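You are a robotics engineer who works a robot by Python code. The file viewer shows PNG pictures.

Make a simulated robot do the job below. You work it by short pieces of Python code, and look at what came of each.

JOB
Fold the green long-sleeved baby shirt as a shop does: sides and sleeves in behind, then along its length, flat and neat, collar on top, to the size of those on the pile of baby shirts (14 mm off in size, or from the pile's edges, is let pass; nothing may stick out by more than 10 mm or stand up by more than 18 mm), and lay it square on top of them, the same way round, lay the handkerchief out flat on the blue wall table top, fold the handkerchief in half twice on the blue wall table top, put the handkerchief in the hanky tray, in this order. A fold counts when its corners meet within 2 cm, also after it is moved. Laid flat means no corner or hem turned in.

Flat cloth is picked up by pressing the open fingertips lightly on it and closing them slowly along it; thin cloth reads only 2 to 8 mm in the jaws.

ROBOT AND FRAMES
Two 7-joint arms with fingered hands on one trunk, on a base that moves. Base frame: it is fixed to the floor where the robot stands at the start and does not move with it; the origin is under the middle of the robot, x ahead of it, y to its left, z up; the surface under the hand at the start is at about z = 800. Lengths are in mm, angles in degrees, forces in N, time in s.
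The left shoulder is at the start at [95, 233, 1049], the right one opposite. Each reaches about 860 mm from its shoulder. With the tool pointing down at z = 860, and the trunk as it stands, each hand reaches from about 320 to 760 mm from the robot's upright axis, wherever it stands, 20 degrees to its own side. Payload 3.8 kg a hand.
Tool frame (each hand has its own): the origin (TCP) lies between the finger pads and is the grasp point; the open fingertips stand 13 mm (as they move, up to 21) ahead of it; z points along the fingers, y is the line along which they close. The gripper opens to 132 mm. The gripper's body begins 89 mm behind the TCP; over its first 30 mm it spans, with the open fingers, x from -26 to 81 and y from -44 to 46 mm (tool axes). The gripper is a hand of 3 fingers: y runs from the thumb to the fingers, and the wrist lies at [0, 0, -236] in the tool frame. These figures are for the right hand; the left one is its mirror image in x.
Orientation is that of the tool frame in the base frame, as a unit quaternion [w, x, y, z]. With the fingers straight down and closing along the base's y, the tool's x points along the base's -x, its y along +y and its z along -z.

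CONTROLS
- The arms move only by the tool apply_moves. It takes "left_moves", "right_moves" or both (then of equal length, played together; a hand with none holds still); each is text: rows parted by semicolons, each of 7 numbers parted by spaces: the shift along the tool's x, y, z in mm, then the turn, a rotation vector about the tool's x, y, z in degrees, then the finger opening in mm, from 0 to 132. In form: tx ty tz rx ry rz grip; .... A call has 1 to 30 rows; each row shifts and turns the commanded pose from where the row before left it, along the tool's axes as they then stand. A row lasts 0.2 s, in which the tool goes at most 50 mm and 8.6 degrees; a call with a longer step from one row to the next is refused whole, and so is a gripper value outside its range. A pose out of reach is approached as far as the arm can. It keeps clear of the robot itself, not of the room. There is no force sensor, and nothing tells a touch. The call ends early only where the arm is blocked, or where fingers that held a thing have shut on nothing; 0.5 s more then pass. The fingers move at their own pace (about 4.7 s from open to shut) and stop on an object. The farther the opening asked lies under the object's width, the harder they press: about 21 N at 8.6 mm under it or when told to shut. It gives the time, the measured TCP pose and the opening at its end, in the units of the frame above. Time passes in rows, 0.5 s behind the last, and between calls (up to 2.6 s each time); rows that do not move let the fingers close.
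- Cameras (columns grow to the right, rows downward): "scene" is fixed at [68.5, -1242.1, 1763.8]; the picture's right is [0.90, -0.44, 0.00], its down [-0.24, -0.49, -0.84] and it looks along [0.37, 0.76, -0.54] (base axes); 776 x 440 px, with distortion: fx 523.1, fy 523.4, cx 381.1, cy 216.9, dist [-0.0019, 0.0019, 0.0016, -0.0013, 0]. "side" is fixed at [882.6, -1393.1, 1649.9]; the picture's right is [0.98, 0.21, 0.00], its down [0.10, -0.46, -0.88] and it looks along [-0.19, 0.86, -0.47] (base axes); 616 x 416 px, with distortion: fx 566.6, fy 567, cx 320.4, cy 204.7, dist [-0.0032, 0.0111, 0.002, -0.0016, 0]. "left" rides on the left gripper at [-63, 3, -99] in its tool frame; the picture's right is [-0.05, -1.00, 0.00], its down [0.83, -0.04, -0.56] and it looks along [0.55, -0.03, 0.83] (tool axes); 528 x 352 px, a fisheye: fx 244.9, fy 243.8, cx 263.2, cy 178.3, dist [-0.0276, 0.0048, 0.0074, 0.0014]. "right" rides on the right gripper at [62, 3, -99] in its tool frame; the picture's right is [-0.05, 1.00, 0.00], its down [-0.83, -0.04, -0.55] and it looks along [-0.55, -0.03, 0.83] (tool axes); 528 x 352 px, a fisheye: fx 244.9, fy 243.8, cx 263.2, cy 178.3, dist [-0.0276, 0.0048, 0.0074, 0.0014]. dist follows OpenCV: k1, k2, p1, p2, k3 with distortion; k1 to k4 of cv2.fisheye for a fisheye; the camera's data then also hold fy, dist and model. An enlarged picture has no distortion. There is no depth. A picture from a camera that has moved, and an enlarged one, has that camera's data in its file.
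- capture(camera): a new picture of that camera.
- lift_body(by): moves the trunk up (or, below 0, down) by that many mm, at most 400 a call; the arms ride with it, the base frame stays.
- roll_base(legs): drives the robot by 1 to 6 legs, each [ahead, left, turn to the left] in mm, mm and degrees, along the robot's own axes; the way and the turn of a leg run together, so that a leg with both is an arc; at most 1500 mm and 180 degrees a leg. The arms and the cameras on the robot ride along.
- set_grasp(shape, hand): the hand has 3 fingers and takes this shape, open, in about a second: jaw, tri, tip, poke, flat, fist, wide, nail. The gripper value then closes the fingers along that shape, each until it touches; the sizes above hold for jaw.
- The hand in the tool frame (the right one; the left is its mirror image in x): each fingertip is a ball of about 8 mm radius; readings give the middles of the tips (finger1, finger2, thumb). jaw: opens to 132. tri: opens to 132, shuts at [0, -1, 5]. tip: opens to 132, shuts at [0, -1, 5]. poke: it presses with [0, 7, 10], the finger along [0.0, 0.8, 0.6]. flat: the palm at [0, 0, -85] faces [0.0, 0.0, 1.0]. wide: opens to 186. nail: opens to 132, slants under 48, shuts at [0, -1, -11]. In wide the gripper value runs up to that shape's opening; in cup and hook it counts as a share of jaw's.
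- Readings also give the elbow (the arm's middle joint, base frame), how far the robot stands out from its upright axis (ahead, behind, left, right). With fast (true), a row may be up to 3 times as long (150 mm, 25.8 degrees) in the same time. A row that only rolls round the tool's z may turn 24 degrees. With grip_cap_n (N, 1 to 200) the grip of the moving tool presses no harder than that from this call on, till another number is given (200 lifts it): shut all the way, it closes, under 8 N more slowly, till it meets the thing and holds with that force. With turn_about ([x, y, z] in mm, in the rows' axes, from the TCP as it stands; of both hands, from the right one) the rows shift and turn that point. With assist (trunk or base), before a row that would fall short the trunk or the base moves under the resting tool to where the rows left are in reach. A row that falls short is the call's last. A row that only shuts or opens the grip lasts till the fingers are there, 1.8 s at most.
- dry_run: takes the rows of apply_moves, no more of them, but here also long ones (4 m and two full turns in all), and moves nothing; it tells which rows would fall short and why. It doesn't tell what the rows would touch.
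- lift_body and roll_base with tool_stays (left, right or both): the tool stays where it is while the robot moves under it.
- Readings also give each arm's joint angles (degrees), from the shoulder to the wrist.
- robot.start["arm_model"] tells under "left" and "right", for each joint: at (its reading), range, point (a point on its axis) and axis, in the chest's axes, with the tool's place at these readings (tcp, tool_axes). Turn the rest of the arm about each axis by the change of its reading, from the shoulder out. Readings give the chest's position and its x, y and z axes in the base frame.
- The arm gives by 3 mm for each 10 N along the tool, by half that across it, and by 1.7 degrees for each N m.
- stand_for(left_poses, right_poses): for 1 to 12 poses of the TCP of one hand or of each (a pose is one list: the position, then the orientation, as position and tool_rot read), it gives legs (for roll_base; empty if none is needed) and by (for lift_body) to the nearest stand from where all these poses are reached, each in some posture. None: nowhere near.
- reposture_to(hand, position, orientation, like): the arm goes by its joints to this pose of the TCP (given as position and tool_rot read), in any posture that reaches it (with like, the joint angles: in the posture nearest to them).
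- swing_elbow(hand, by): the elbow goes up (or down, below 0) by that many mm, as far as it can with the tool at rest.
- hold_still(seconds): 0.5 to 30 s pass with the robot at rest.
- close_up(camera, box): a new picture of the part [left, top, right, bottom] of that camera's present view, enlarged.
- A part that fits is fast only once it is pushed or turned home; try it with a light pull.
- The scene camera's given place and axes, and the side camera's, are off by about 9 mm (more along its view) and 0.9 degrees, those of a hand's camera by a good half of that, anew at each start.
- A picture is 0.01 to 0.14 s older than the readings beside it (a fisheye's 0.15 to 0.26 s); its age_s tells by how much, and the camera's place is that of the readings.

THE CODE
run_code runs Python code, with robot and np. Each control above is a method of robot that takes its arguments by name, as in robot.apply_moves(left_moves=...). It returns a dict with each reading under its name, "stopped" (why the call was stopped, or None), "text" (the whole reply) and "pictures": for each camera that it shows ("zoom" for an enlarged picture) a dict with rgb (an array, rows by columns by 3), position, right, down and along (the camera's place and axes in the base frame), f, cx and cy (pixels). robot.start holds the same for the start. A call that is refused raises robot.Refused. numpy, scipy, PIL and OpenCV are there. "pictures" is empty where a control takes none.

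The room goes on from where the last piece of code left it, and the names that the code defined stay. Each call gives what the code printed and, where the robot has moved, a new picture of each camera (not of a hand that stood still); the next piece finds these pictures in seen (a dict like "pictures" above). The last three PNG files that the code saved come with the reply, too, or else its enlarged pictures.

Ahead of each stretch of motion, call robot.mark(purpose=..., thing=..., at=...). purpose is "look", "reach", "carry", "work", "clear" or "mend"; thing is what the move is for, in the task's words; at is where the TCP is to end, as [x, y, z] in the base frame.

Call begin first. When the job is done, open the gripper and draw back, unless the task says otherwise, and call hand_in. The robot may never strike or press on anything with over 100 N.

Request:
begin()

```text
The code runs in /workdir/runs/start0.
time: 0.0
left_position: [513.8, 121.9, 988.8]
left_tool_rot: [0.0, -0.001, 1.0, -0.001]
left_gripper_width: 132.0
left_shape: jaw
left_fingertips: [[-12.5, 73.7, 5.6], [11.6, 73.6, 4.9], [-0.5, -75.8, 4.4]]
left_joint angles: [136.5, 61.6, -79.4, 93.8, -67.8, 98.1, -26.0]
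left_elbow: [359.8, 373.1, 1170.9]
right_position: [389.4, -295.4, 988.8]
right_tool_rot: [0.003, 0.002, 1.0, 0.004]
right_gripper_width: 132.0
right_shape: jaw
right_fingertips: [[12.1, 74.8, 5.0], [-11.7, 74.0, 5.3], [0.6, -74.6, 3.6]]
right_joint angles: [30.6, 135.5, 14.9, 117.1, -45.5, 80.7, 128.5]
right_elbow: [141.9, -465.1, 1250.0]
trunk travel left (down, up): [-338.0, 144.0]
robot x, y, heading: [1.1, 0.7, 0.1]
stands out: [600.0, 280.0, 440.0, 540.0]
chest position: [48.6, -0.1, 1037.4]
chest axes: [[0.8659, 0.0, -0.5001], [0.0, 1.0, 0.0], [0.5001, 0.0, 0.8659]]
at 0 s; pictures: scene, right, left, side
```

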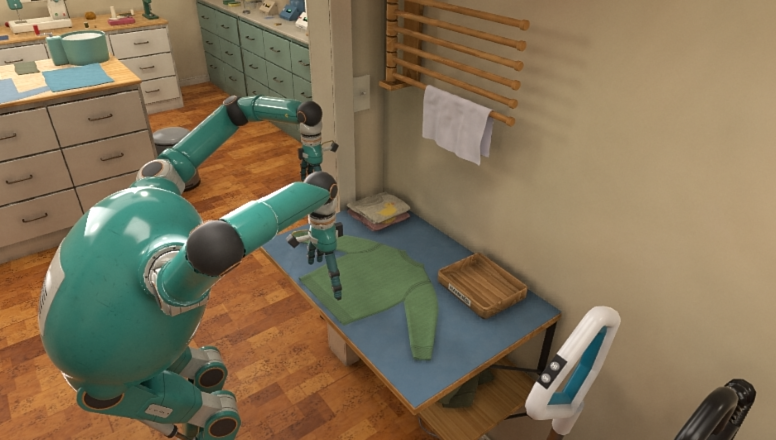

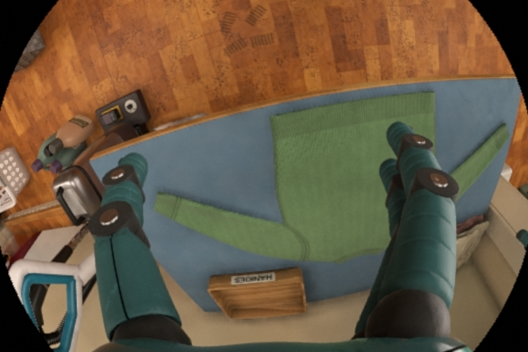

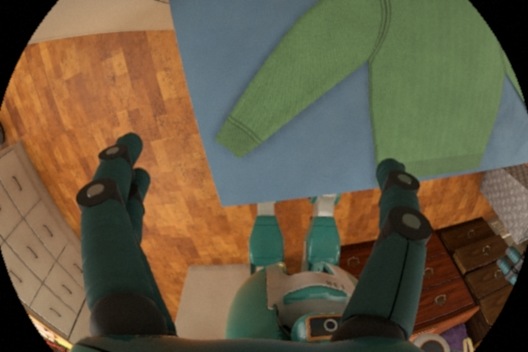

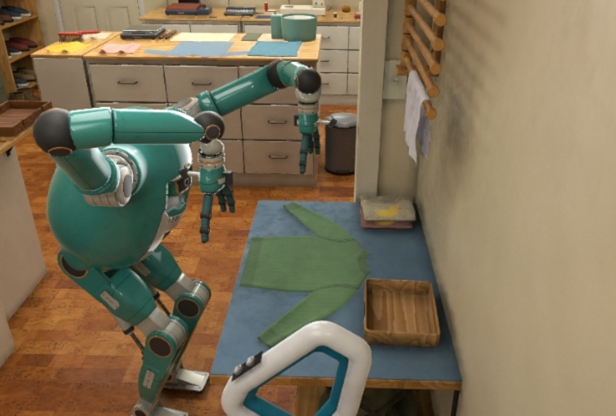

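```python
import numpy as np, cv2
from PIL import Image
print(robot.start.keys())
for k,v in robot.start['pictures'].items():
    print(k, {a:b for a,b in v.items() if a!='rgb'}, v['rgb'].shape)
print(robot.start['arm_model'])
r=robot.close_up(camera='scene', box=[330,175,440,245])
print(r['text'])
z=r['pictures']['zoom']; print({a:b for a,b in z.items() if a!='rgb'}, z['rgb'].shape)
r2=robot.close_up(camera='side', box=[345,185,435,245])
r3=robot.close_up(camera='scene', box=[380,0,560,180])
```

```text
dict_keys(['stopped', 'text', 'time', 'left_position', 'left_tool_rot', 'left_gripper_width', 'left_shape', 'left_fingertips', 'left_joint angles', 'left_elbow', 'right_position', 'right_tool_rot', 'right_gripper_width', 'right_shape', 'right_fingertips', 'right_joint angles', 'right_elbow', 'trunk travel left (down, up)', 'robot x, y, heading', 'stands out', 'chest position', 'chest axes', 'pictures', 'arm_model'])
scene {'position': array([   68.5, -1242.1,  1763.8]), 'right': array([ 0.8994, -0.4372,  0.    ]), 'down': array([-0.2366, -0.4868, -0.8409]), 'along': array([ 0.3676,  0.7562, -0.5413]), 'f': 523.1, 'cx': 381.1, 'cy': 216.9, 'fy': 523.4, 'dist': array([-0.0019,  0.0019,  0.0016, -0.0013,  0.    ]), 'model': 'radial', 'age_s': 0.033} (440, 776, 3)
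right {'position': array([ 326.4, -292.7, 1087.5]), 'right': array([0.0553, 0.9984, 0.0093]), 'down': array([ 0.8284, -0.0511,  0.5577]), 'along': array([ 0.5574, -0.0232, -0.8299]), 'f': 244.9, 'cx': 263.2, 'cy': 178.3, 'fy': 243.8, 'dist': array([-0.0276,  0.0048,  0.0074,  0.0014]), 'model': 'fisheye', 'age_s': 0.251} (352, 528, 3)
left {'position': array([ 576.5,  125.3, 1087.9]), 'right': array([ 0.0548, -0.9985,  0.0022]), 'down': array([-0.8299, -0.0443,  0.5562]), 'along': array([-0.5553, -0.0323, -0.831 ]), 'f': 244.9, 'cx': 263.2, 'cy': 178.3, 'fy': 243.8, 'dist': array([-0.0276,  0.0048,  0.0074,  0.0014]), 'model': 'fisheye', 'age_s': 0.22} (352, 528, 3)
side {'position': array([  882.6, -1393.1,  1649.9]), 'right': array([0.977 , 0.2133, 0.    ]), 'down': array([ 0.0995, -0.4557, -0.8846]), 'along': array([-0.1886,  0.8642, -0.4664]), 'f': 566.6, 'cx': 320.4, 'cy': 204.7, 'fy': 567.0, 'dist': array([-0.0032,  0.0111,  0.002 , -0.0016,  0.    ]), 'model': 'radial', 'age_s': 0.054} (416, 616, 3)
{'left': {'at': [136.54, 61.59, -79.38, 93.84, -67.82, 98.14, -26.01], 'range': [[-66.0, 170.0], [-23.0, 147.0], [-147.0, 147.0], [2.0, 144.0], [-164.0, 164.0], [-115.0, 115.0], [-172.0, 172.0]], 'point': [[20.0, 173.9, 0.0], [34.0, 232.5, 33.6], [81.6, 282.3, 101.5], [202.5, 373.3, 271.6], [246.8, 302.2, 325.7], [308.7, 122.4, 395.0], [336.2, 122.3, 347.4]], 'axis': [[0.0, -0.9553, -0.2955], [-0.7258, -0.2033, 0.6571], [-0.4914, -0.5153, -0.7022], [0.8021, 0.0464, -0.5954], [-0.3057, 0.8883, -0.3426], [0.7779, 0.4406, 0.4482], [-0.5002, 0.0024, 0.8659]], 'slides': [False, False, False, False, False, False, False], 'tcp': [426.9, 121.9, 190.4], 'tool_axes': [[-0.8659, -0.0022, -0.5002], [-0.0008, 1.0, -0.0032], [0.5002, -0.0024, -0.8659]]}, 'right': {'at': [30.56, 135.48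, 14.86, 117.06, -45.54, 80.68, 128.46], 'range': [[-66.0, 170.0], [-23.0, 147.0], [-147.0, 147.0], [2.0, 144.0], [-164.0, 164.0], [-115.0, 115.0], [-172.0, 172.0]], 'point': [[20.0, -173.9, 0.0], [30.4, -242.1, 2.7], [7.1, -311.8, 65.6], [-26.1, -465.0, 230.6], [48.5, -421.4, 280.4], [200.0, -297.6, 332.2], [227.7, -297.1, 284.7]], 'axis': [[0.0, -0.9553, 0.2955], [-0.8611, -0.1503, -0.4857], [-0.241, -0.7206, 0.6501], [-0.6536, 0.6156, 0.4402], [0.7485, 0.6118, 0.2558], [-0.5377, 0.7857, -0.306], [0.5043, 0.0088, -0.8635]], 'slides': [False, False, False, False, False, False, False], 'tcp': [319.2, -295.5, 128.1], 'tool_axes': [[-0.8635, 0.0043, -0.5043], [-0.0007, 1.0, 0.0098], [0.5043, 0.0088, -0.8635]]}}
6.32 times; it has an f, cx and cy of its own
{'position': array([   68.5, -1242.1,  1763.8]), 'right': array([ 0.8994, -0.4372,  0.    ]), 'down': array([-0.2366, -0.4868, -0.8409]), 'along': array([ 0.3676,  0.7562, -0.5413]), 'f': 3307.6, 'cx': 363.0, 'cy': 265.1, 'age_s': 0.033} (443, 776, 3)
at 0 s; pictures: 002_zoom.png, 003_zoom.png, 004_zoom.png
```

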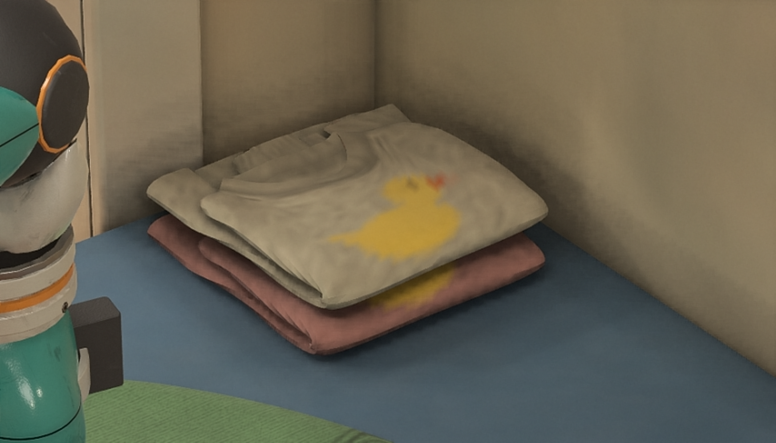

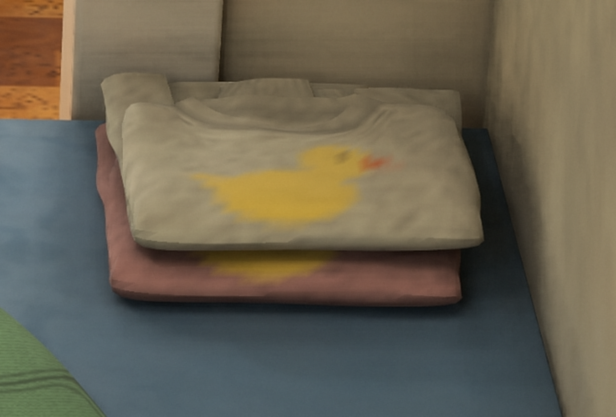

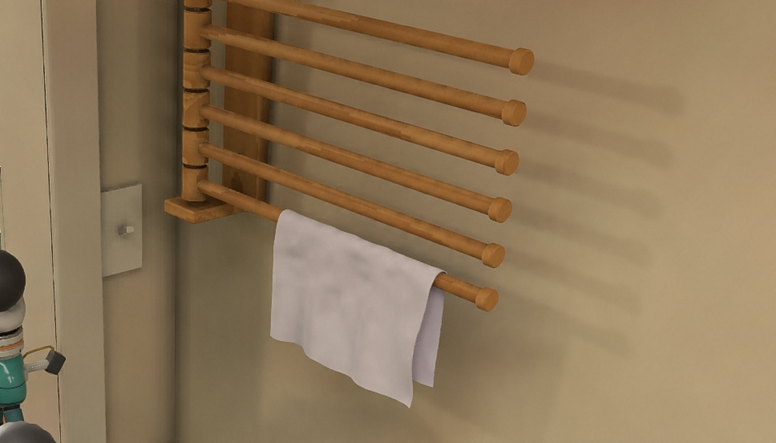

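```python
Z={}
Z['pile_scene']=r['pictures']['zoom']; Z['pile_side']=r2['pictures']['zoom']; Z['hk_scene']=r3['pictures']['zoom']
a=robot.close_up(camera='scene', box=[255,200,475,370]); Z['sh_scene']=a['pictures']['zoom']
b=robot.close_up(camera='side', box=[205,185,455,365]); Z['sh_side']=b['pictures']['zoom']
c=robot.close_up(camera='side', box=[370,0,480,180]); Z['hk_side']=c['pictures']['zoom']
```

```text
at 0 s; pictures: 005_zoom.png, 006_zoom.png, 007_zoom.png
```

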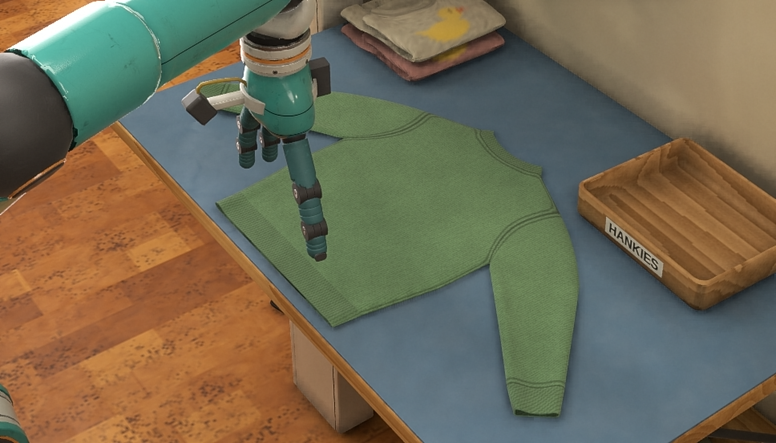

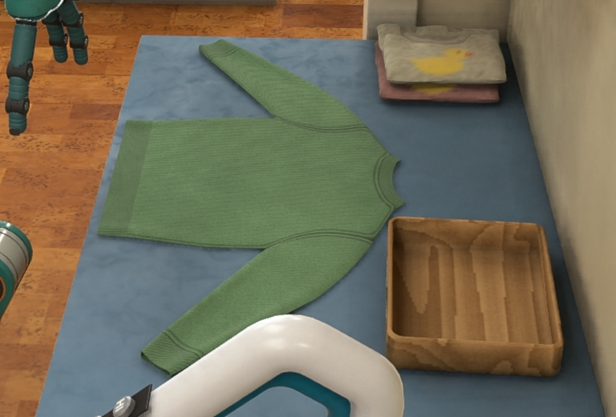

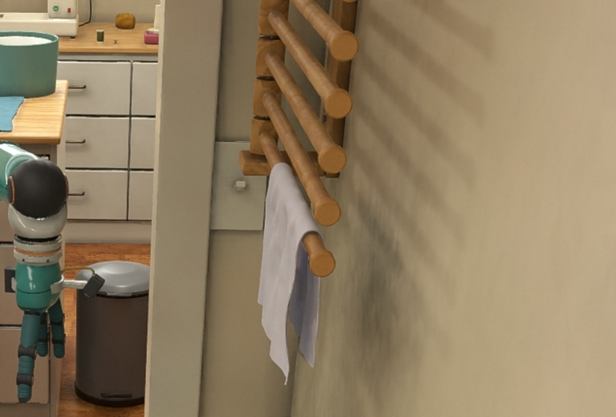

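```python
def ray(c,u,v):
    f=c['f']; fy=c.get('fy',f)
    p=np.array([[[u,v]]],float)
    K=np.array([[f,0,c['cx']],[0,fy,c['cy']],[0,0,1.]])
    m=c.get('model')
    if m=='fisheye':
        x,y=cv2.fisheye.undistortPoints(p,K,np.array(c['dist'],float))[0,0]
    elif m=='radial':
        x,y=cv2.undistortPoints(p,K,np.array(c['dist'],float))[0,0]
    else:
        x,y=(u-c['cx'])/f,(v-c['cy'])/fy
    d=x*np.array(c['right'])+y*np.array(c['down'])+np.array(c['along'])
    return np.array(c['position'],float),d/np.linalg.norm(d)
def onz(c,u,v,z):
    o,d=ray(c,u,v); return o+d*(z-o[2])/d[2]
def tri(*obs):
    A=np.zeros((3,3));b=np.zeros(3);R=[]
    for c,u,v in obs:
        o,d=ray(c,u,v);M=np.eye(3)-np.outer(d,d);A+=M;b+=M@o;R.append((o,M))
    p=np.linalg.solve(A,b)
    return p,[round(float(np.linalg.norm(M@(p-o))),1) for o,M in R]
def proj(c,P):
    P=np.asarray(P,float); sh=P.shape[:-1]; Q=P.reshape(-1,3)-np.array(c['position'])
    X=Q@np.array(c['right']);Y=Q@np.array(c['down']);W=Q@np.array(c['along'])
    f=c['f']; fy=c.get('fy',f); m=c.get('model')
    if m=='fisheye':
        r=np.hypot(X,Y)+1e-9; th=np.arctan2(r,W); k=c['dist']
        td=th*(1+k[0]*th**2+k[1]*th**4+k[2]*th**6+k[3]*th**8)
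        x=X/r*td;y=Y/r*td
        x[th>1.45]=1e3
    else:
        x=X/W;y=Y/W
        if m=='radial':
            k1,k2,p1,p2,k3=c['dist']; r2=x*x+y*y; s=1+k1*r2+k2*r2**2+k3*r2**3
            x,y=x*s+2*p1*x*y+p2*(r2+2*x*x), y*s+p1*(r2+2*y*y)+2*p2*x*y
        x[W<=0]=1e3
    return np.stack([x*f+c['cx'],y*fy+c['cy']],-1).reshape(*sh,2)
def ortho(c,z,xr=(350,1000),yr=(-600,400),s=1.0,grid=50):
    # picture: up = +x, left = +y
    xs=np.arange(xr[1],xr[0],-1/s); ys=np.arange(yr[1],yr[0],-1/s)
    X,Y=np.meshgrid(xs,ys,indexing='ij')
    uv=proj(c,np.stack([X,Y,np.full_like(X,z)],-1)).astype(np.float32)
    im=cv2.remap(np.ascontiguousarray(c['rgb']),uv[...,0],uv[...,1],cv2.INTER_CUBIC)
    if grid:
        ov=im.copy()
        for x in range(int(np.ceil(xr[0]/grid))*grid,int(xr[1])+1,grid):
            rr=int(round((xr[1]-x)*s)); cv2.line(ov,(0,rr),(im.shape[1],rr),(255,255,255),1)
        for y in range(int(np.ceil(yr[0]/grid))*grid,int(yr[1])+1,grid):
            cc=int(round((yr[1]-y)*s)); cv2.line(ov,(cc,0),(cc,im.shape[0]),(255,255,255),1)
        im=cv2.addWeighted(im,0.75,ov,0.25,0)
        for x in range(int(np.ceil(xr[0]/grid))*grid,int(xr[1])+1,grid):
            rr=int(round((xr[1]-x)*s)); cv2.putText(im,str(x),(2,rr-2),0,0.4,(255,255,0),1)
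        for y in range(int(np.ceil(yr[0]/grid))*grid,int(yr[1])+1,grid):
            cc=int(round((yr[1]-y)*s)); cv2.putText(im,str(y),(cc+2,12),0,0.4,(255,255,0),1)
    return im
def save(im,n): Image.fromarray(im).save(n)
np.set_printoptions(precision=1,suppress=True)
S0=robot.start['pictures']
A,B=Z['sh_scene'],Z['sh_side']
for n,o in {'hemL':[(A,217,203),(B,127,121)],'hemR':[(A,333,326),(B,98,235)],'pitR':[(A,490,263),(B,265,248)],'neckR':[(A,542,168),(B,404,204)],'neckL':[(A,493,131),(B,401,161)],'cuffR':[(A,514,414),(B,140,353)],'tabNL':[(A,111,124),(B,141,36)]}.items():
    print(n,*tri(*o))
print('hemL',*tri((S0['right'],434,91),(S0['left'],376,177)))
print('hemR',*tri((S0['right'],272,115),(S0['left'],481,168)))
print('tabNL',*tri((S0['right'],516,77),(S0['left'],222,206)))
print('tabNR',*tri((S0['right'],90,157),(S0['scene'],415,409),(S0['side'],210,376)))
print('tabFR',*tri((S0['scene'],562,313),(S0['side'],462,381)))
```

```text
hemL [380.2 -47.8 782.1] [10.3, 10.3]
hemR [ 424.5 -283.6  779.8] [10.4, 10.4]
pitR [ 611.3 -272.4  783. ] [10.8, 10.8]
neckR [ 746.9 -149.2  778.2] [10.1, 10.1]
neckL [730.8 -57.1 776.4] [10.1, 10.1]
cuffR [ 531.9 -468.2  785.8] [12.4, 12.4]
tabNL [318.8 187.7 768.5] [18.8, 18.8]
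hemL [390.1 -56.  800.2] [5.8, 5.8]
hemR [ 430.  -288.3  808.5] [7.4, 7.4]
tabNL [328.2 174.  792.7] [4.8, 4.8]
tabNR [ 468.4 -594.4  781.1] [1.4, 11.3, 10.9]
tabFR [ 980.5 -496.9  777.7] [12.2, 12.2]
at 0 s; pictures: none, as the robot has not moved
```

```python
save(np.hstack([ortho(S0['right'],800,(300,1050),(-650,350),0.9),ortho(S0['left'],800,(300,1050),(-650,350),0.9)]),'a.png')
save(ortho(Z['sh_scene'],790,(300,1050),(-650,350),1.1),'b.png')
save(ortho(Z['sh_side'],790,(300,1050),(-650,350),1.1),'c.png')
```

```text
at 0 s; pictures: a.png, b.png, c.png
```

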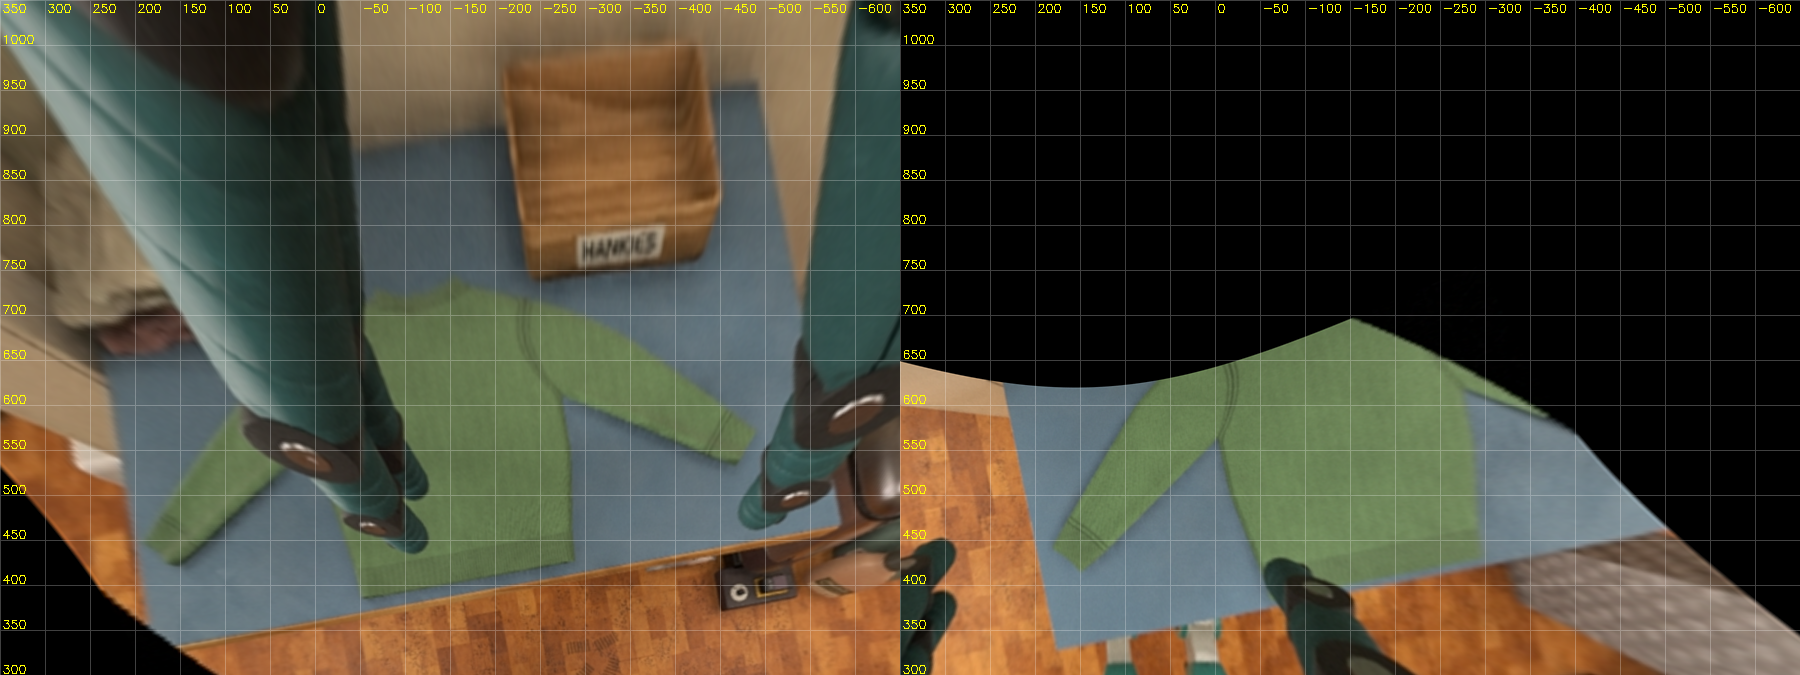

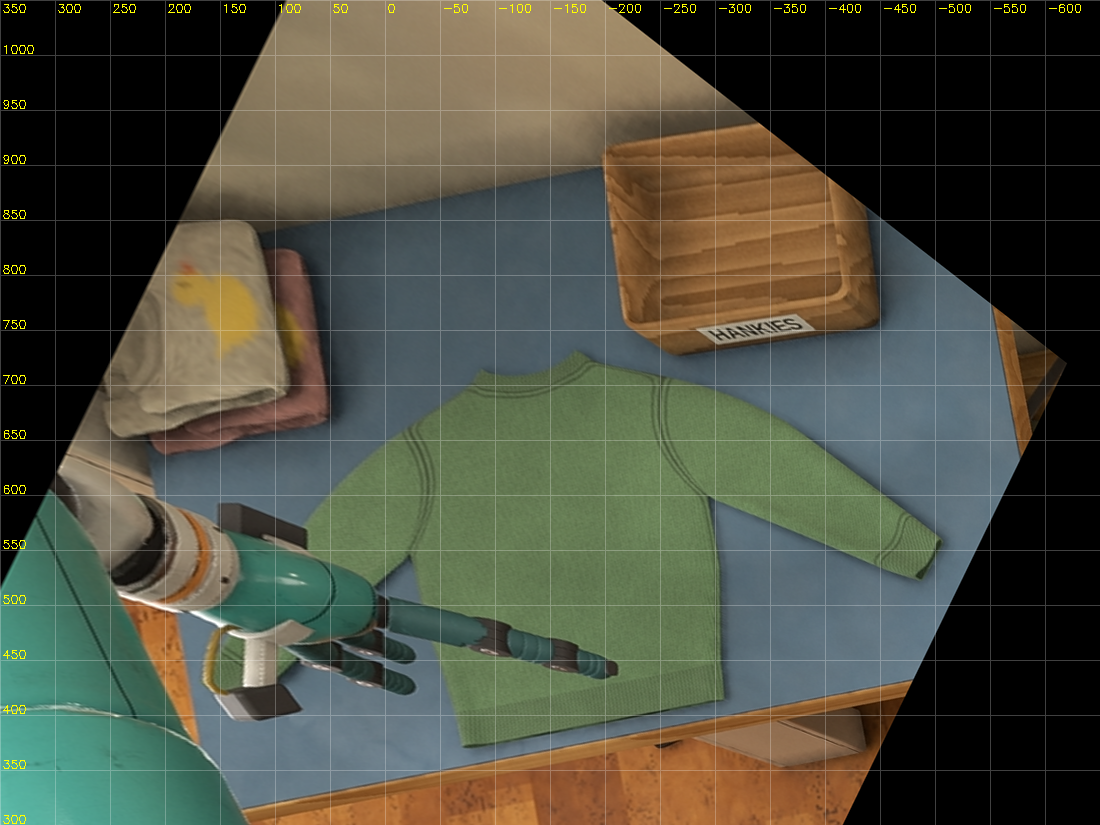

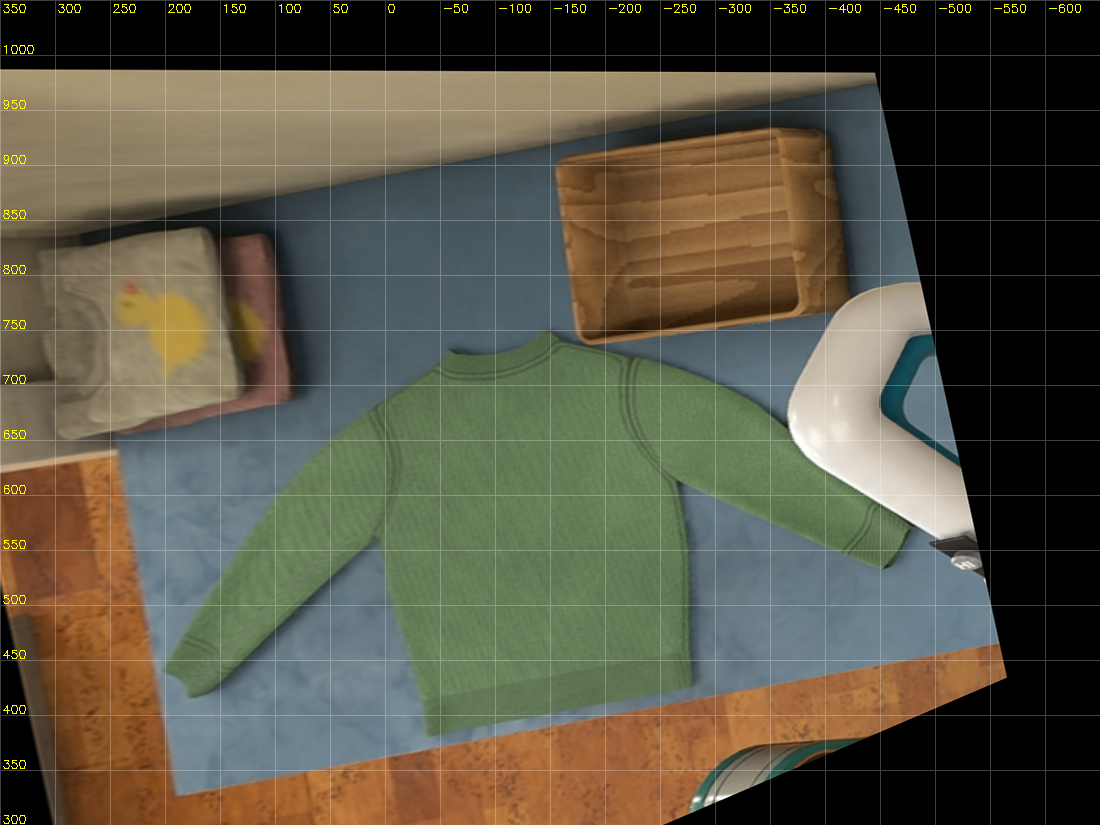

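```python
from scipy.spatial.transform import Rotation as Rot
def q2R(q): return Rot.from_quat([q[1],q[2],q[3],q[0]]).as_matrix()
def R2q(R):
    q=Rot.from_matrix(R).as_quat(); return [float(q[3]),float(q[0]),float(q[1]),float(q[2])]
ST=robot.start
def tips(st,h): return np.array(st[h+'_position'])+np.array(st[h+'_fingertips'])@q2R(st[h+'_tool_rot']).T
def zoom(cam,box):
    z=robot.close_up(camera=cam,box=[int(b) for b in box])['pictures']['zoom']; z['cam']=cam; return z
def markpts(c,P,col=(255,0,0),im=None):
    im=c['rgb'].copy() if im is None else im
    for p in proj(c,np.array(P)):
        cv2.drawMarker(im,(int(round(p[0])),int(round(p[1]))),col,cv2.MARKER_CROSS,9,1)
    return im
T=np.vstack([tips(ST,'left'),tips(ST,'right')]); print(T)
Z['h1']=zoom('scene',[270,225,390,310]); Z['h2']=zoom('side',[170,185,270,255]); Z['h3']=zoom('side',[260,120,360,190])
save(markpts(Z['h1'],T),'a.png');save(markpts(Z['h2'],T),'b.png');save(markpts(Z['h3'],T),'c.png')
for k in ['h1','h2','h3']: print(proj(Z[k],T))
print(proj(S0['left'],T[:3]),proj(S0['right'],T[3:]))
```

```text
[[ 526.2  195.6  983.1]
 [ 502.1  195.5  983.8]
 [ 514.5   46.1  984.6]
 [ 377.6 -220.5  984.3]
 [ 401.4 -221.4  984.2]
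 [ 388.5 -370.   984.6]]
[[ 301.4 -288.1]
 [ 264.2 -281. ]
 [ 370.5 -177. ]
 [ 302.5  135.2]
 [ 349.8  123.6]
 [ 441.3  310.3]]
[[ 887.5 -209.5]
 [ 842.2 -214.4]
 [ 796.   -98.7]
 [ 326.6  127.4]
 [ 379.6  134.4]
 [ 211.9  309.3]]
[[ 351.5  178. ]
 [ 306.3  173.1]
 [ 260.1  288.7]
 [-208.7  514.5]
 [-155.8  521.5]
 [-323.3  696.2]]
[[124.5 141.2]
 [133.3 179.6]
 [397.  173.9]] [[403.4 142.8]
 [392.9 179.8]
 [129.6 174.8]]
at 0 s; pictures: a.png, b.png, c.png
```

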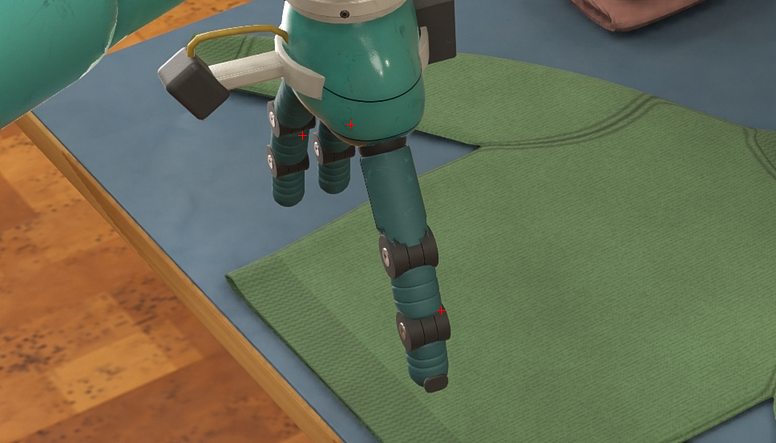

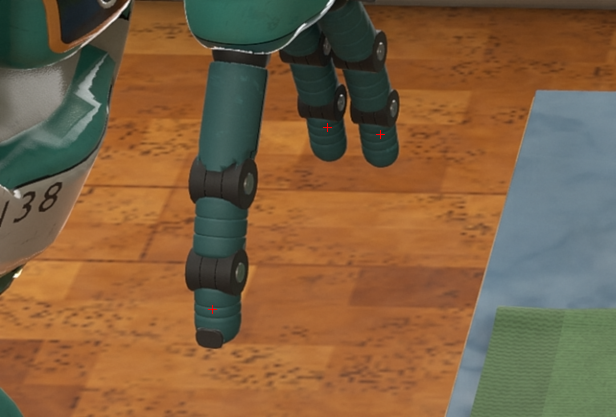

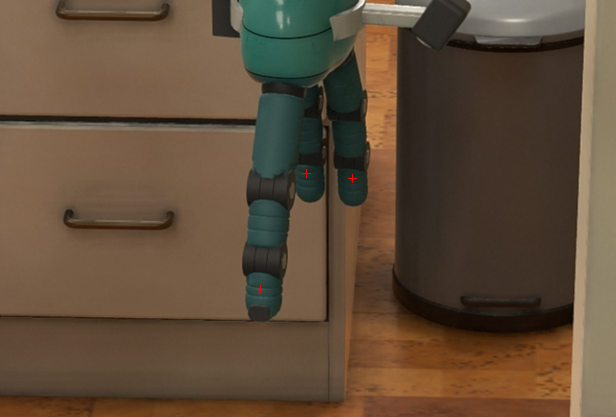

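```python
Z['r1']=zoom('right',[250,50,528,235]); Z['r2']=zoom('right',[70,100,350,340]); Z['l1']=zoom('left',[160,0,500,226])
```

```text
at 0 s; pictures: 011_zoom.png, 012_zoom.png, 013_zoom.png
```

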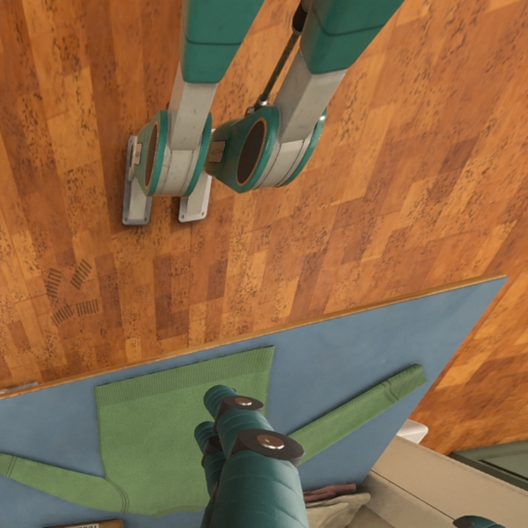

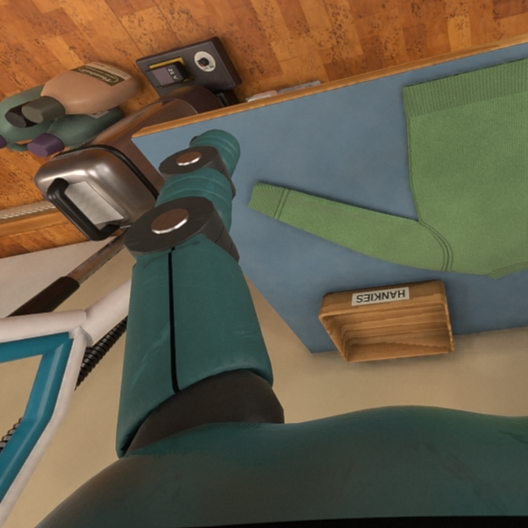

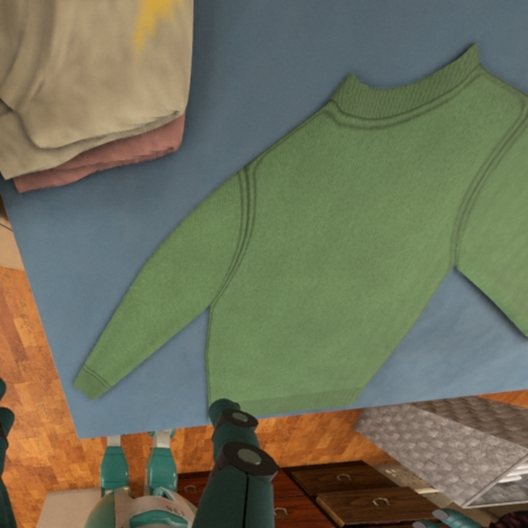

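```python
Z['s2']=zoom('scene',[380,240,600,430]); Z['d2']=zoom('side',[195,260,485,416]); Z['d3']=zoom('side',[230,180,430,300])
```

```text
at 0 s; pictures: 014_zoom.png, 015_zoom.png, 016_zoom.png
```

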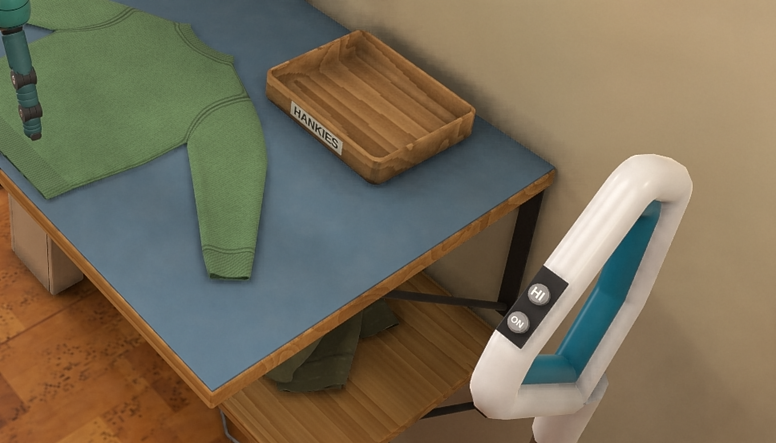

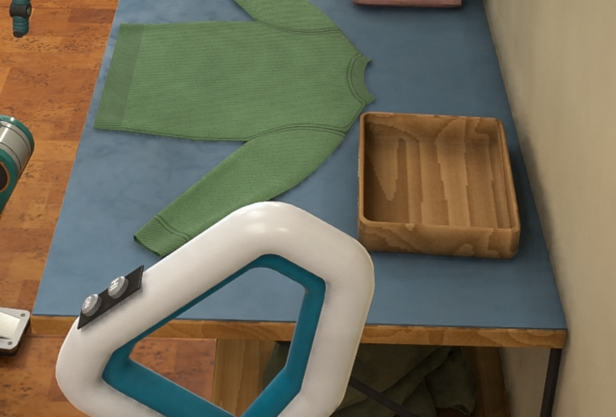

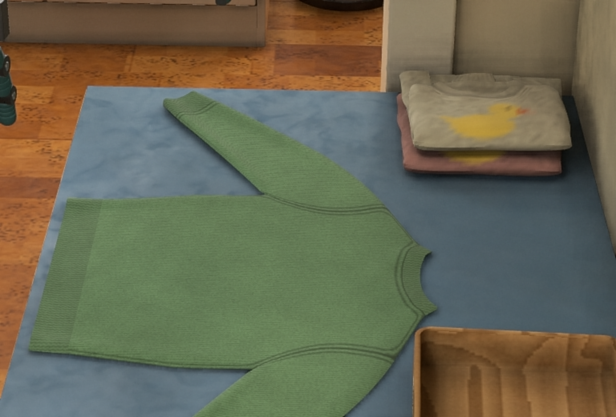

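```python
from scipy.optimize import least_squares
for k in ['pile_scene','hk_scene','sh_scene']: Z[k]['cam']='scene'
for k in ['pile_side','hk_side','sh_side']: Z[k]['cam']='side'
for k in S0: S0[k]['cam']=k
for k in ['r1','r2']: Z[k]['toolR']=q2R(ST['right_tool_rot'])
Z['l1']['toolR']=q2R(ST['left_tool_rot'])
S0['left']['toolR']=q2R(ST['left_tool_rot']); S0['right']['toolR']=q2R(ST['right_tool_rot'])
print({a:b for a,b in Z['l1'].items() if a!='rgb'})
CAL={k:np.zeros(6) for k in ['scene','side','left','right']}
def cor(c,cal=None):
    d=(CAL if cal is None else cal)[c['cam']]
    B=c.get('toolR',np.eye(3))
    Rm=Rot.from_rotvec(np.radians(B@d[3:])).as_matrix()
    o=dict(c); o['position']=np.array(c['position'])+B@d[:3]
    for k in ['right','down','along']: o[k]=Rm@np.array(c[k])
    return o
# observations: name -> list of (pic,u,v); FIX known positions; PLANE height above table
OBS={
'tabNL':[(Z['h1'],20,113),(Z['h2'],537,90),(Z['d3'],88,86),(Z['r1'],507,277),(Z['l1'],79,438),(S0['left'],222,206)],
'tabNR':[(Z['s2'],213,392),(Z['d2'],32,314),(Z['r2'],131,137)],
'tabFR':[(Z['s2'],555,167),(Z['d2'],566,329),(Z['r2'],311,353)],
'hemL':[(Z['h1'],226,274),(Z['h2'],497,307),(Z['r1'],275,346)],
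'hemR':[(Z['s2'],50,198),(Z['d3'],29,350),(Z['r1'],96,386),(Z['r2'],402,87),(S0['left'],481,168)],
'pitR':[(Z['s2'],187,144),(Z['d3'],252,369),(Z['r2'],418,220),(Z['l1'],455,265)],
'pitL':[(Z['h1'],479,146),(Z['d3'],264,194),(Z['l1'],210,305)],
'neckL':[(Z['s2'],190,24),(Z['d3'],432,251),(Z['l1'],351,73)],
'neckR':[(Z['s2'],233,56),(Z['d3'],437,309),(Z['l1'],477,43)],
'cuffR1':[(Z['s2'],209,277),(Z['d2'],134,236),(Z['r2'],258,181)],
'cuffR2':[(Z['s2'],251,278),(Z['r2'],248,205)],
'cuffL1':[(Z['d3'],164,101),(Z['l1'],92,399)],
'cuffL2':[(Z['d3'],193,92),(Z['l1'],73,384)],
'Rf1':[(Z['h1'],289,191),(Z['h2'],329,144)],'Rf2':[(Z['h1'],334,179),(Z['h2'],380,149)],'Rth':[(Z['h1'],428,372),(Z['h2'],217,326)],
'Lf1':[(Z['h3'],353,191)],'Lf2':[(Z['h3'],310,188)],'Lth':[(Z['h3'],263,303)],
}
FIX={'Lf1':T[0],'Lf2':T[1],'Lth':T[2],'Rf1':T[3],'Rf2':T[4],'Rth':T[5]}
PLANE={n:0 for n in ['tabNL','tabNR','tabFR']}
PLANE.update({n:3 for n in OBS if n[:3] in('hem','pit','nec','cuf')})
def BA(verbose=True,z0=800,sz=6):
    names=list(OBS); cams=list(CAL)
    x0=[CAL[k] for k in cams]
    for n in names:
        if n in FIX: x0.append(FIX[n])
        elif n in PLANE: c,u,v=OBS[n][0]; x0.append(onz(cor(c),u,v,z0))
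        else: x0.append(tri(*[(cor(c),u,v) for c,u,v in OBS[n]])[0])
    x0=np.concatenate(x0+[[z0]])
    def res(x,rep=False):
        cal={k:x[6*i:6*i+6] for i,k in enumerate(cams)}; P=x[24:-1].reshape(-1,3); zt=x[-1]
        out=[]
        for k in cams:
            s=(6,0.55) if k in('scene','side') else (3,0.35)
            out+=list(cal[k][:3]/s[0])+list(cal[k][3:]/s[1])
        out.append((zt-z0)/sz)
        cache={}
        for n,p in zip(names,P):
            if n in FIX: out+=list((p-FIX[n])/2.0)
            if n in PLANE: out.append((p[2]-zt-PLANE[n])/(0.5 if PLANE[n]==0 else 1.5))
            e=[]
            for c,u,v in OBS[n]:
                if id(c) not in cache: cache[id(c)]=cor(c,cal)
                cc=cache[id(c)]
                d=np.linalg.norm(p-cc['position']); sig=np.hypot(1.0,0.8*cc['f']/d)
                r_=(proj(cc,p)-[u,v])/sig; out+=list(r_); e.append(round(float(np.linalg.norm(r_)),1))
            if rep: print(n,p,e)
        return np.array(out)
    s=least_squares(res,x0,loss='soft_l1',f_scale=1.5)
    for i,k in enumerate(cams): CAL[k]=s.x[6*i:6*i+6]; print(k,np.round(CAL[k],2).tolist())
    if verbose: res(s.x,True)
    print('table z',s.x[-1])
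    return dict(zip(names,s.x[24:-1].reshape(-1,3))),s.x[-1]
PT,ZT=BA()
```

```text
{'position': array([ 576.5,  125.3, 1087.9]), 'right': array([ 0.1, -1. ,  0. ]), 'down': array([-0.8, -0. ,  0.6]), 'along': array([-0.6, -0. , -0.8]), 'f': 194.1, 'cx': 111.6, 'cy': 416.1, 'age_s': 0.22, 'cam': 'left', 'toolR': array([[-1., -0.,  0.],
       [-0.,  1., -0.],
       [ 0., -0., -1.]])}
scene [7.55, 9.98, 3.27, 0.6, -0.32, -0.15]
side [-4.85, -0.33, 4.62, 0.17, -0.35, 0.04]
left [0.28, 2.58, -3.2, -0.25, -0.48, 0.5]
right [-2.6, -0.73, -4.4, 0.23, -0.21, -0.29]
tabNL [331.1 180.  800.9] [10.5, 0.5, 0.3, 0.3, 0.4, 0.7]
tabNR [ 474.4 -589.1  800.9] [1.4, 0.8, 0.4]
tabFR [ 981.5 -493.7  801. ] [0.5, 0.2, 0.2]
hemL [387.5 -53.7 806.6] [2.3, 1.2, 1.7]
hemR [ 432.2 -288.5  804.6] [1.7, 0.6, 1.9, 0.4, 1.8]
pitR [ 616.8 -273.2  803.4] [0.8, 0.5, 0.6, 1.1]
pitL [564.2   1.6 804. ] [0.9, 1.2, 0.3]
neckL [733.5 -61.5 802.3] [0.5, 0.7, 0.3]
neckR [ 750.3 -150.6  802.5] [0.8, 1.2, 0.1]
cuffR1 [ 538.6 -465.5  804.5] [1.3, 1.8, 0.2]
cuffR2 [ 575.6 -489.   805. ] [0.5, 0.5]
cuffL1 [422.  155.  805.5] [0.9, 0.7]
cuffL2 [446.  184.5 804.6] [0.5, 0.3]
Rf1 [ 377.6 -221.3  983.3] [0.4, 0.7]
Rf2 [ 400.4 -221.7  983.5] [0.2, 0.4]
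Rth [ 388.8 -370.1  982.8] [0.5, 0.4]
Lf1 [525.5 195.6 983.4] [0.2]
Lf2 [502.4 195.3 983.2] [0.2]
Lth [514.4  46.  984.4] [0.0]
table z 800.9843408796589
at 0 s; pictures: none, as the robot has not moved
```

```python
OBS['tabNL']=OBS['tabNL'][1:]
PT,ZT=BA(False)
d=PT['tabNR']-PT['tabNL']; TH=np.arctan2(d[0],-d[1]); print(np.degrees(TH), np.linalg.norm(d), np.degrees(np.arctan2(*(PT['tabFR']-PT['tabNR'])[[1,0]])))
def Rz(a): return np.array([[np.cos(a),-np.sin(a),0],[np.sin(a),np.cos(a),0],[0,0,1]])
RT=Rz(TH)
def toT(p): return np.asarray(p,float)@RT       # table axes: u (depth), v (left), z ; same origin
def toB(p): return np.asarray(p,float)@RT.T
for n,p in PT.items(): print(n,toT(p))
def orthoT(c,z,ur=(330,900),vr=(-700,160),s=1.0,grid=50,docor=True):
    c=dict(cor(c)) if docor else dict(c)
    for k in ['position','right','down','along']: c[k]=toT(c[k])
    return ortho(c,z,ur,vr,s,grid)
Z['l2']=zoom('left',[60,0,330,120]); Z['l2']['toolR']=q2R(ST['left_tool_rot'])
save(orthoT(Z['l1'],804,s=1.6),'a.png'); save(orthoT(Z['sh_side'],804,s=1.6),'b.png'); save(Z['l2']['rgb'],'c.png')
```

```text
scene [5.67, 16.43, 4.92, 0.31, -0.48, -0.17]
side [-4.24, -0.47, 3.64, 0.21, -0.36, 0.07]
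left [-0.25, 2.48, -4.06, -0.29, -0.44, 0.58]
right [-2.9, -1.88, -4.63, 0.11, -0.21, -0.38]
table z 801.157847259362
10.609179289694529 783.5323830825445 10.695558094706751
tabNL [358.3 117.3 801.1]
tabNR [ 358.3 -666.2  801. ]
tabFR [ 874.4 -665.4  801.1]
hemL [ 371.2 -124.8  806.8]
hemR [ 371.9 -363.6  804.8]
pitR [ 556.  -382.3  803.5]
pitL [ 554.8 -103.2  803.6]
neckL [ 709.8 -196.   802.4]
neckR [ 709.8 -286.6  802.7]
cuffR1 [ 444.  -556.7  804.8]
cuffR2 [ 476.1 -586.4  805.3]
cuffL1 [443.3  75.1 805.6]
cuffL2 [472.3  99.7 804.7]
Rf1 [ 330.4 -287.1  982.9]
Rf2 [ 352.7 -291.7  983.2]
Rth [ 314.  -435.   982.5]
Lf1 [552.5  95.6 983.6]
Lf2 [529.7  99.6 983.4]
Lth [514.1 -49.4 984.5]
at 0 s; pictures: a.png, b.png, c.png
```

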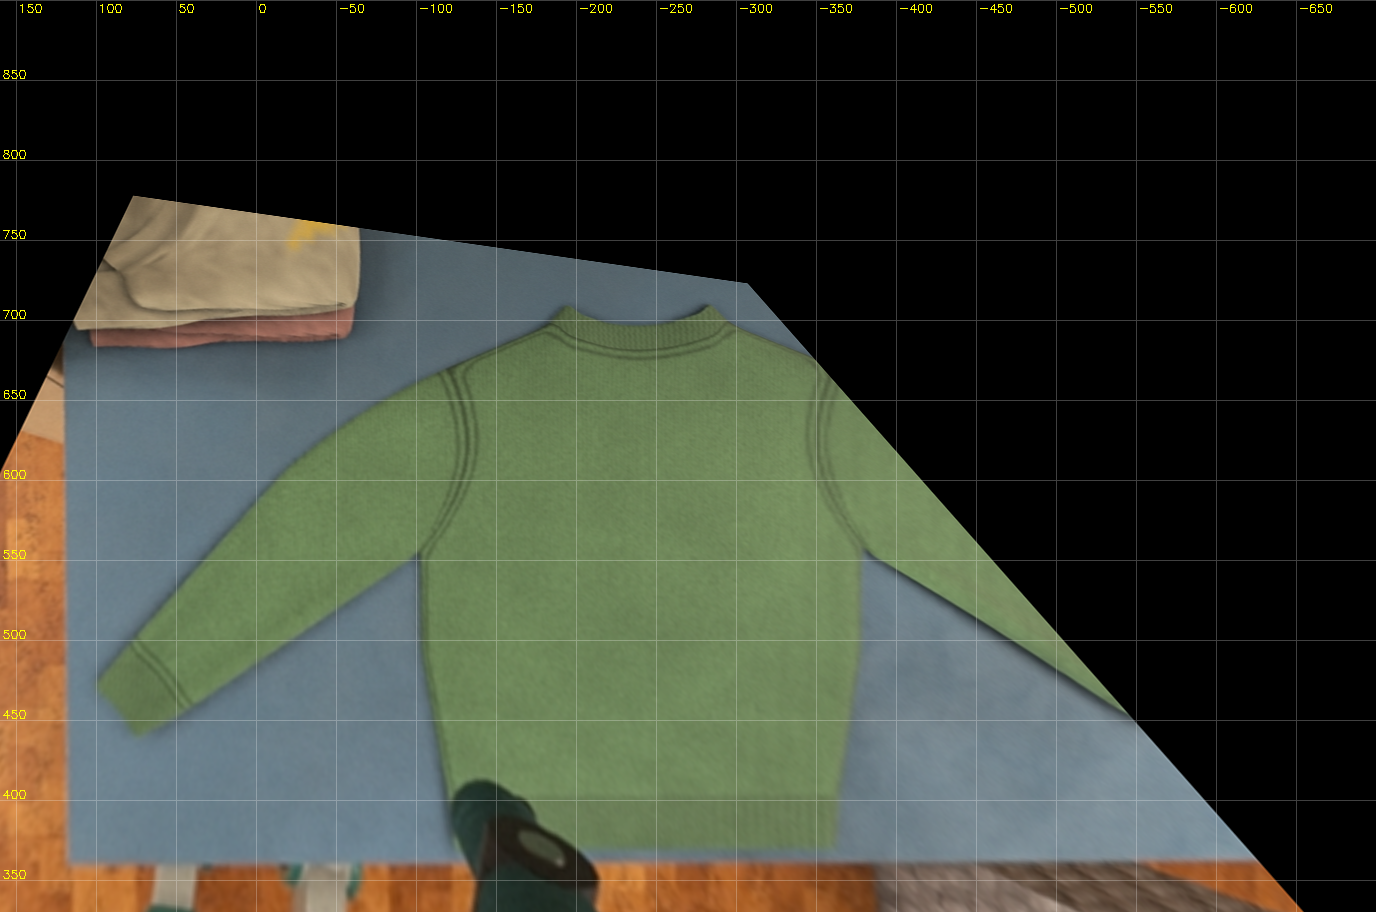

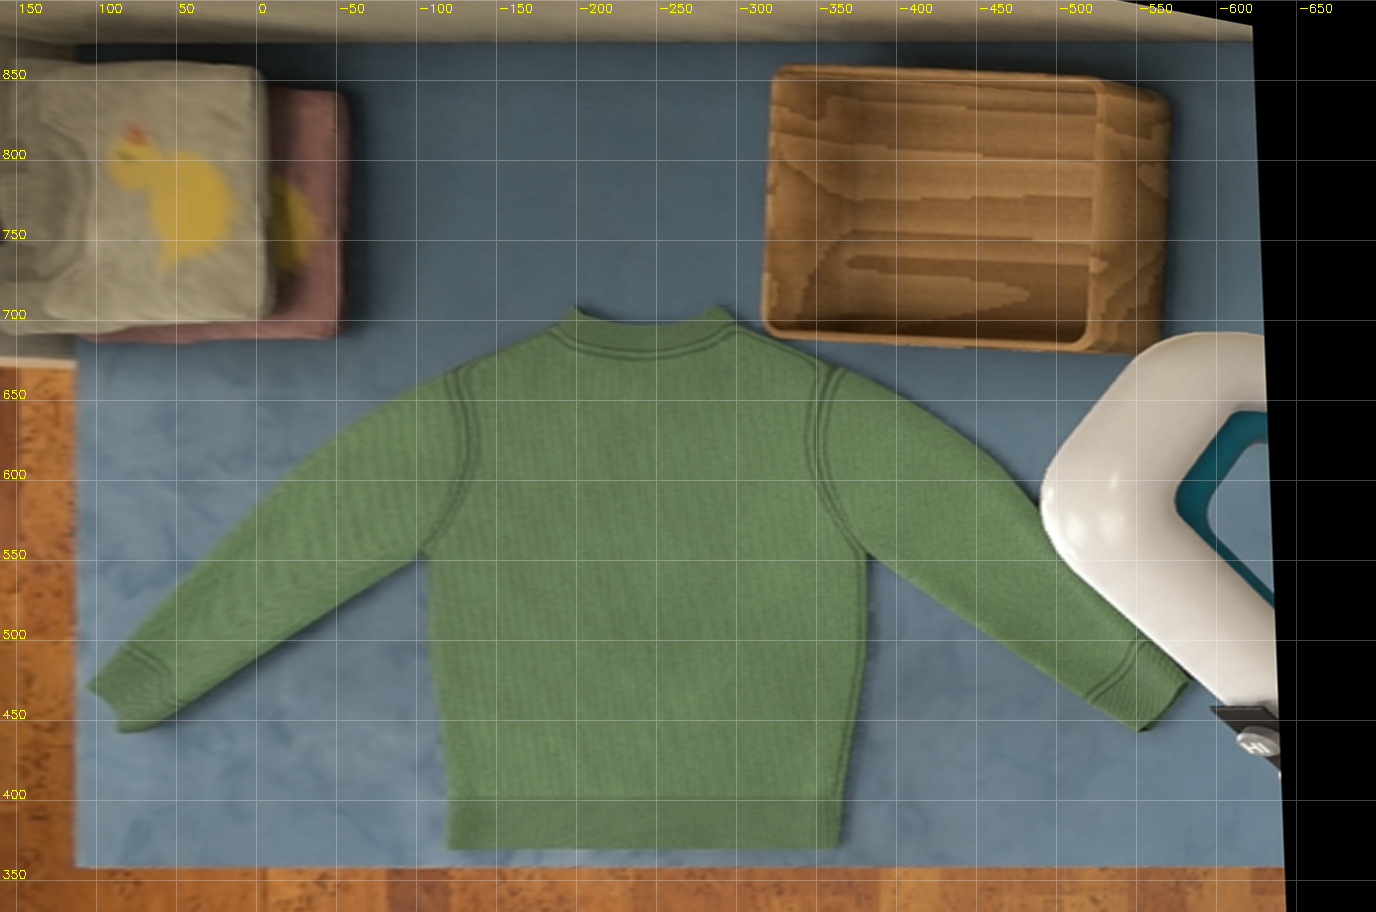

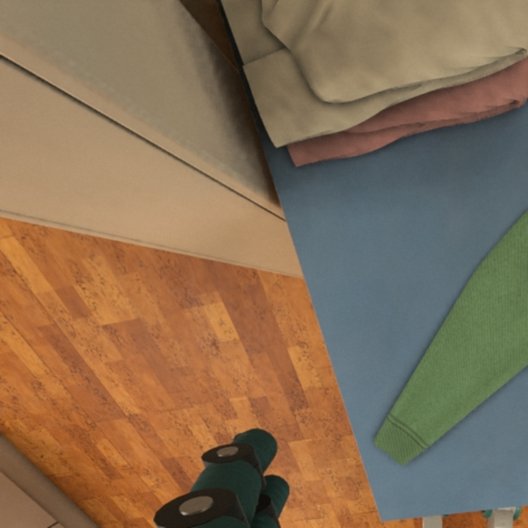

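```python
def triT(*obs):
    p,e=tri(*[(cor(c),u,v) for c,u,v in obs]); return toT(p),e
A,B=Z['pile_scene'],Z['pile_side']
for n,o in {'top nearR':[(A,325,305),(B,135,243)],'top farR':[(A,548,212),(B,483,238)],'top nearL':[(A,148,190),(B,104,77),(Z['l2'],276,147)],'top farL':[(A,392,104),(B,460,91)],'shoulder':[(A,203,203),(B,126,104),(Z['l2'],322,99)],
 'pink nearR':[(A,315,352),(B,114,291)],'pink farR':[(A,544,262),(B,461,297)],'pink nearL':[(A,149,230),(B,96,129),(Z['l2'],296,166)],'duck eye':[(A,411,184),(B,342,157)],'beak':[(A,437,181),(B,373,163)]}.items():
    print(n,*triT(*o))
A,B=Z['hk_scene'],Z['hk_side']
for n,o in {'rod0 end':[(A,487,299),(B,322,263)],'rod1 end':[(A,493,255),(B,328,211)],'rod2 end':[(A,500,209),(B,332,158)],'rod0 root':[(A,203,186),(B,266,138)],'hk front R':[(A,410,407),(B,285,385)],'hk back R':[(A,433,387),(B,313,367)],'hk front L':[(A,271,337),(B,258,301)],'hk top R':[(A,441,271),(B,312,232)],'hk top L':[(A,286,210),(B,278,164)],'switch':[(A,127,230),(B,241,185)]}.items():
    print(n,*triT(*o))
print('wall corner',triT((Z['pile_scene'],376,50),(Z['pile_side'],490,40)))
print('frame edge',triT((Z['pile_scene'],202,80),(Z['pile_side'],221,40)))
A,B=Z['sh_scene'],Z['sh_side']
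for n,o in {'tray nearL':[(A,581,185),(B,391,220)],'tray farL':[(A,683,139),(B,545,224)],'tray nearR':[(A,702,283),(B,388,339)],'tray farR':[(Z['s2'],474,110),(B,561,346)]}.items(): print(n,*triT(*o))
print('vac handle',triT((Z['s2'],539,294),(Z['d2'],117,287)))
save(np.hstack([orthoT(Z['pile_scene'],840,(650,900),(-100,150),3,25),orthoT(Z['pile_side'],840,(650,900),(-100,150),3,25)]),'a.png')
```

```text
top nearR [699.6 -49.9 829. ] [1.2, 1.2]
top farR [850.5 -49.  832.9] [0.4, 0.4]
top nearL [688.4 102.8 830.4] [1.7, 2.4, 3.6]
top farL [857.9 101.3 828.9] [0.1, 0.1]
shoulder [699.   66.2 835.7] [2.6, 0.7, 2.7]
pink nearR [691.1 -52.7 805.3] [0.5, 0.5]
pink farR [842.2 -57.1 807.8] [0.2, 0.2]
pink nearL [686.5 100.5 805.2] [2.0, 1.1, 3.1]
duck eye [792.5  -1.8 847.4] [0.4, 0.4]
beak [805.7  -7.9 847.7] [0.3, 0.3]
rod0 end [ 792.  -468.2 1301. ] [0.2, 0.2]
rod1 end [ 792.7 -467.2 1345.1] [0.5, 0.5]
rod2 end [ 791.4 -468.6 1389.7] [0.1, 0.1]
rod0 root [ 791.4  -23.4 1300.5] [0.6, 0.6]
hk front R [ 781.7 -396.5 1158.1] [0.5, 0.5]
hk back R [ 804.4 -404.7 1179.3] [0.6, 0.6]
hk front L [ 778.2 -174.3 1160.2] [0.6, 0.6]
hk top R [ 791.2 -407.4 1309.9] [0.7, 0.7]
hk top L [ 787.1 -178.4 1311.6] [0.8, 0.8]
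switch [ 782.5  124.6 1206.2] [0.2, 0.2]
wall corner (array([876.6, 141.7, 838.3]), [1.9, 1.9])
frame edge (array([750.1, 136.2, 849.7]), [12.7, 12.7])
tray nearL [ 689.5 -374.2  840.5] [0.8, 0.8]
tray farL [ 853.2 -369.7  833.1] [2.4, 2.4]
tray nearR [ 679.5 -565.   840.8] [2.0, 2.0]
tray farR [ 840.  -567.7  837.7] [0.0, 0.0]
vac handle (array([ 485.3, -887.5, 1047.4]), [0.0, 0.0])
at 0 s; pictures: a.png
```

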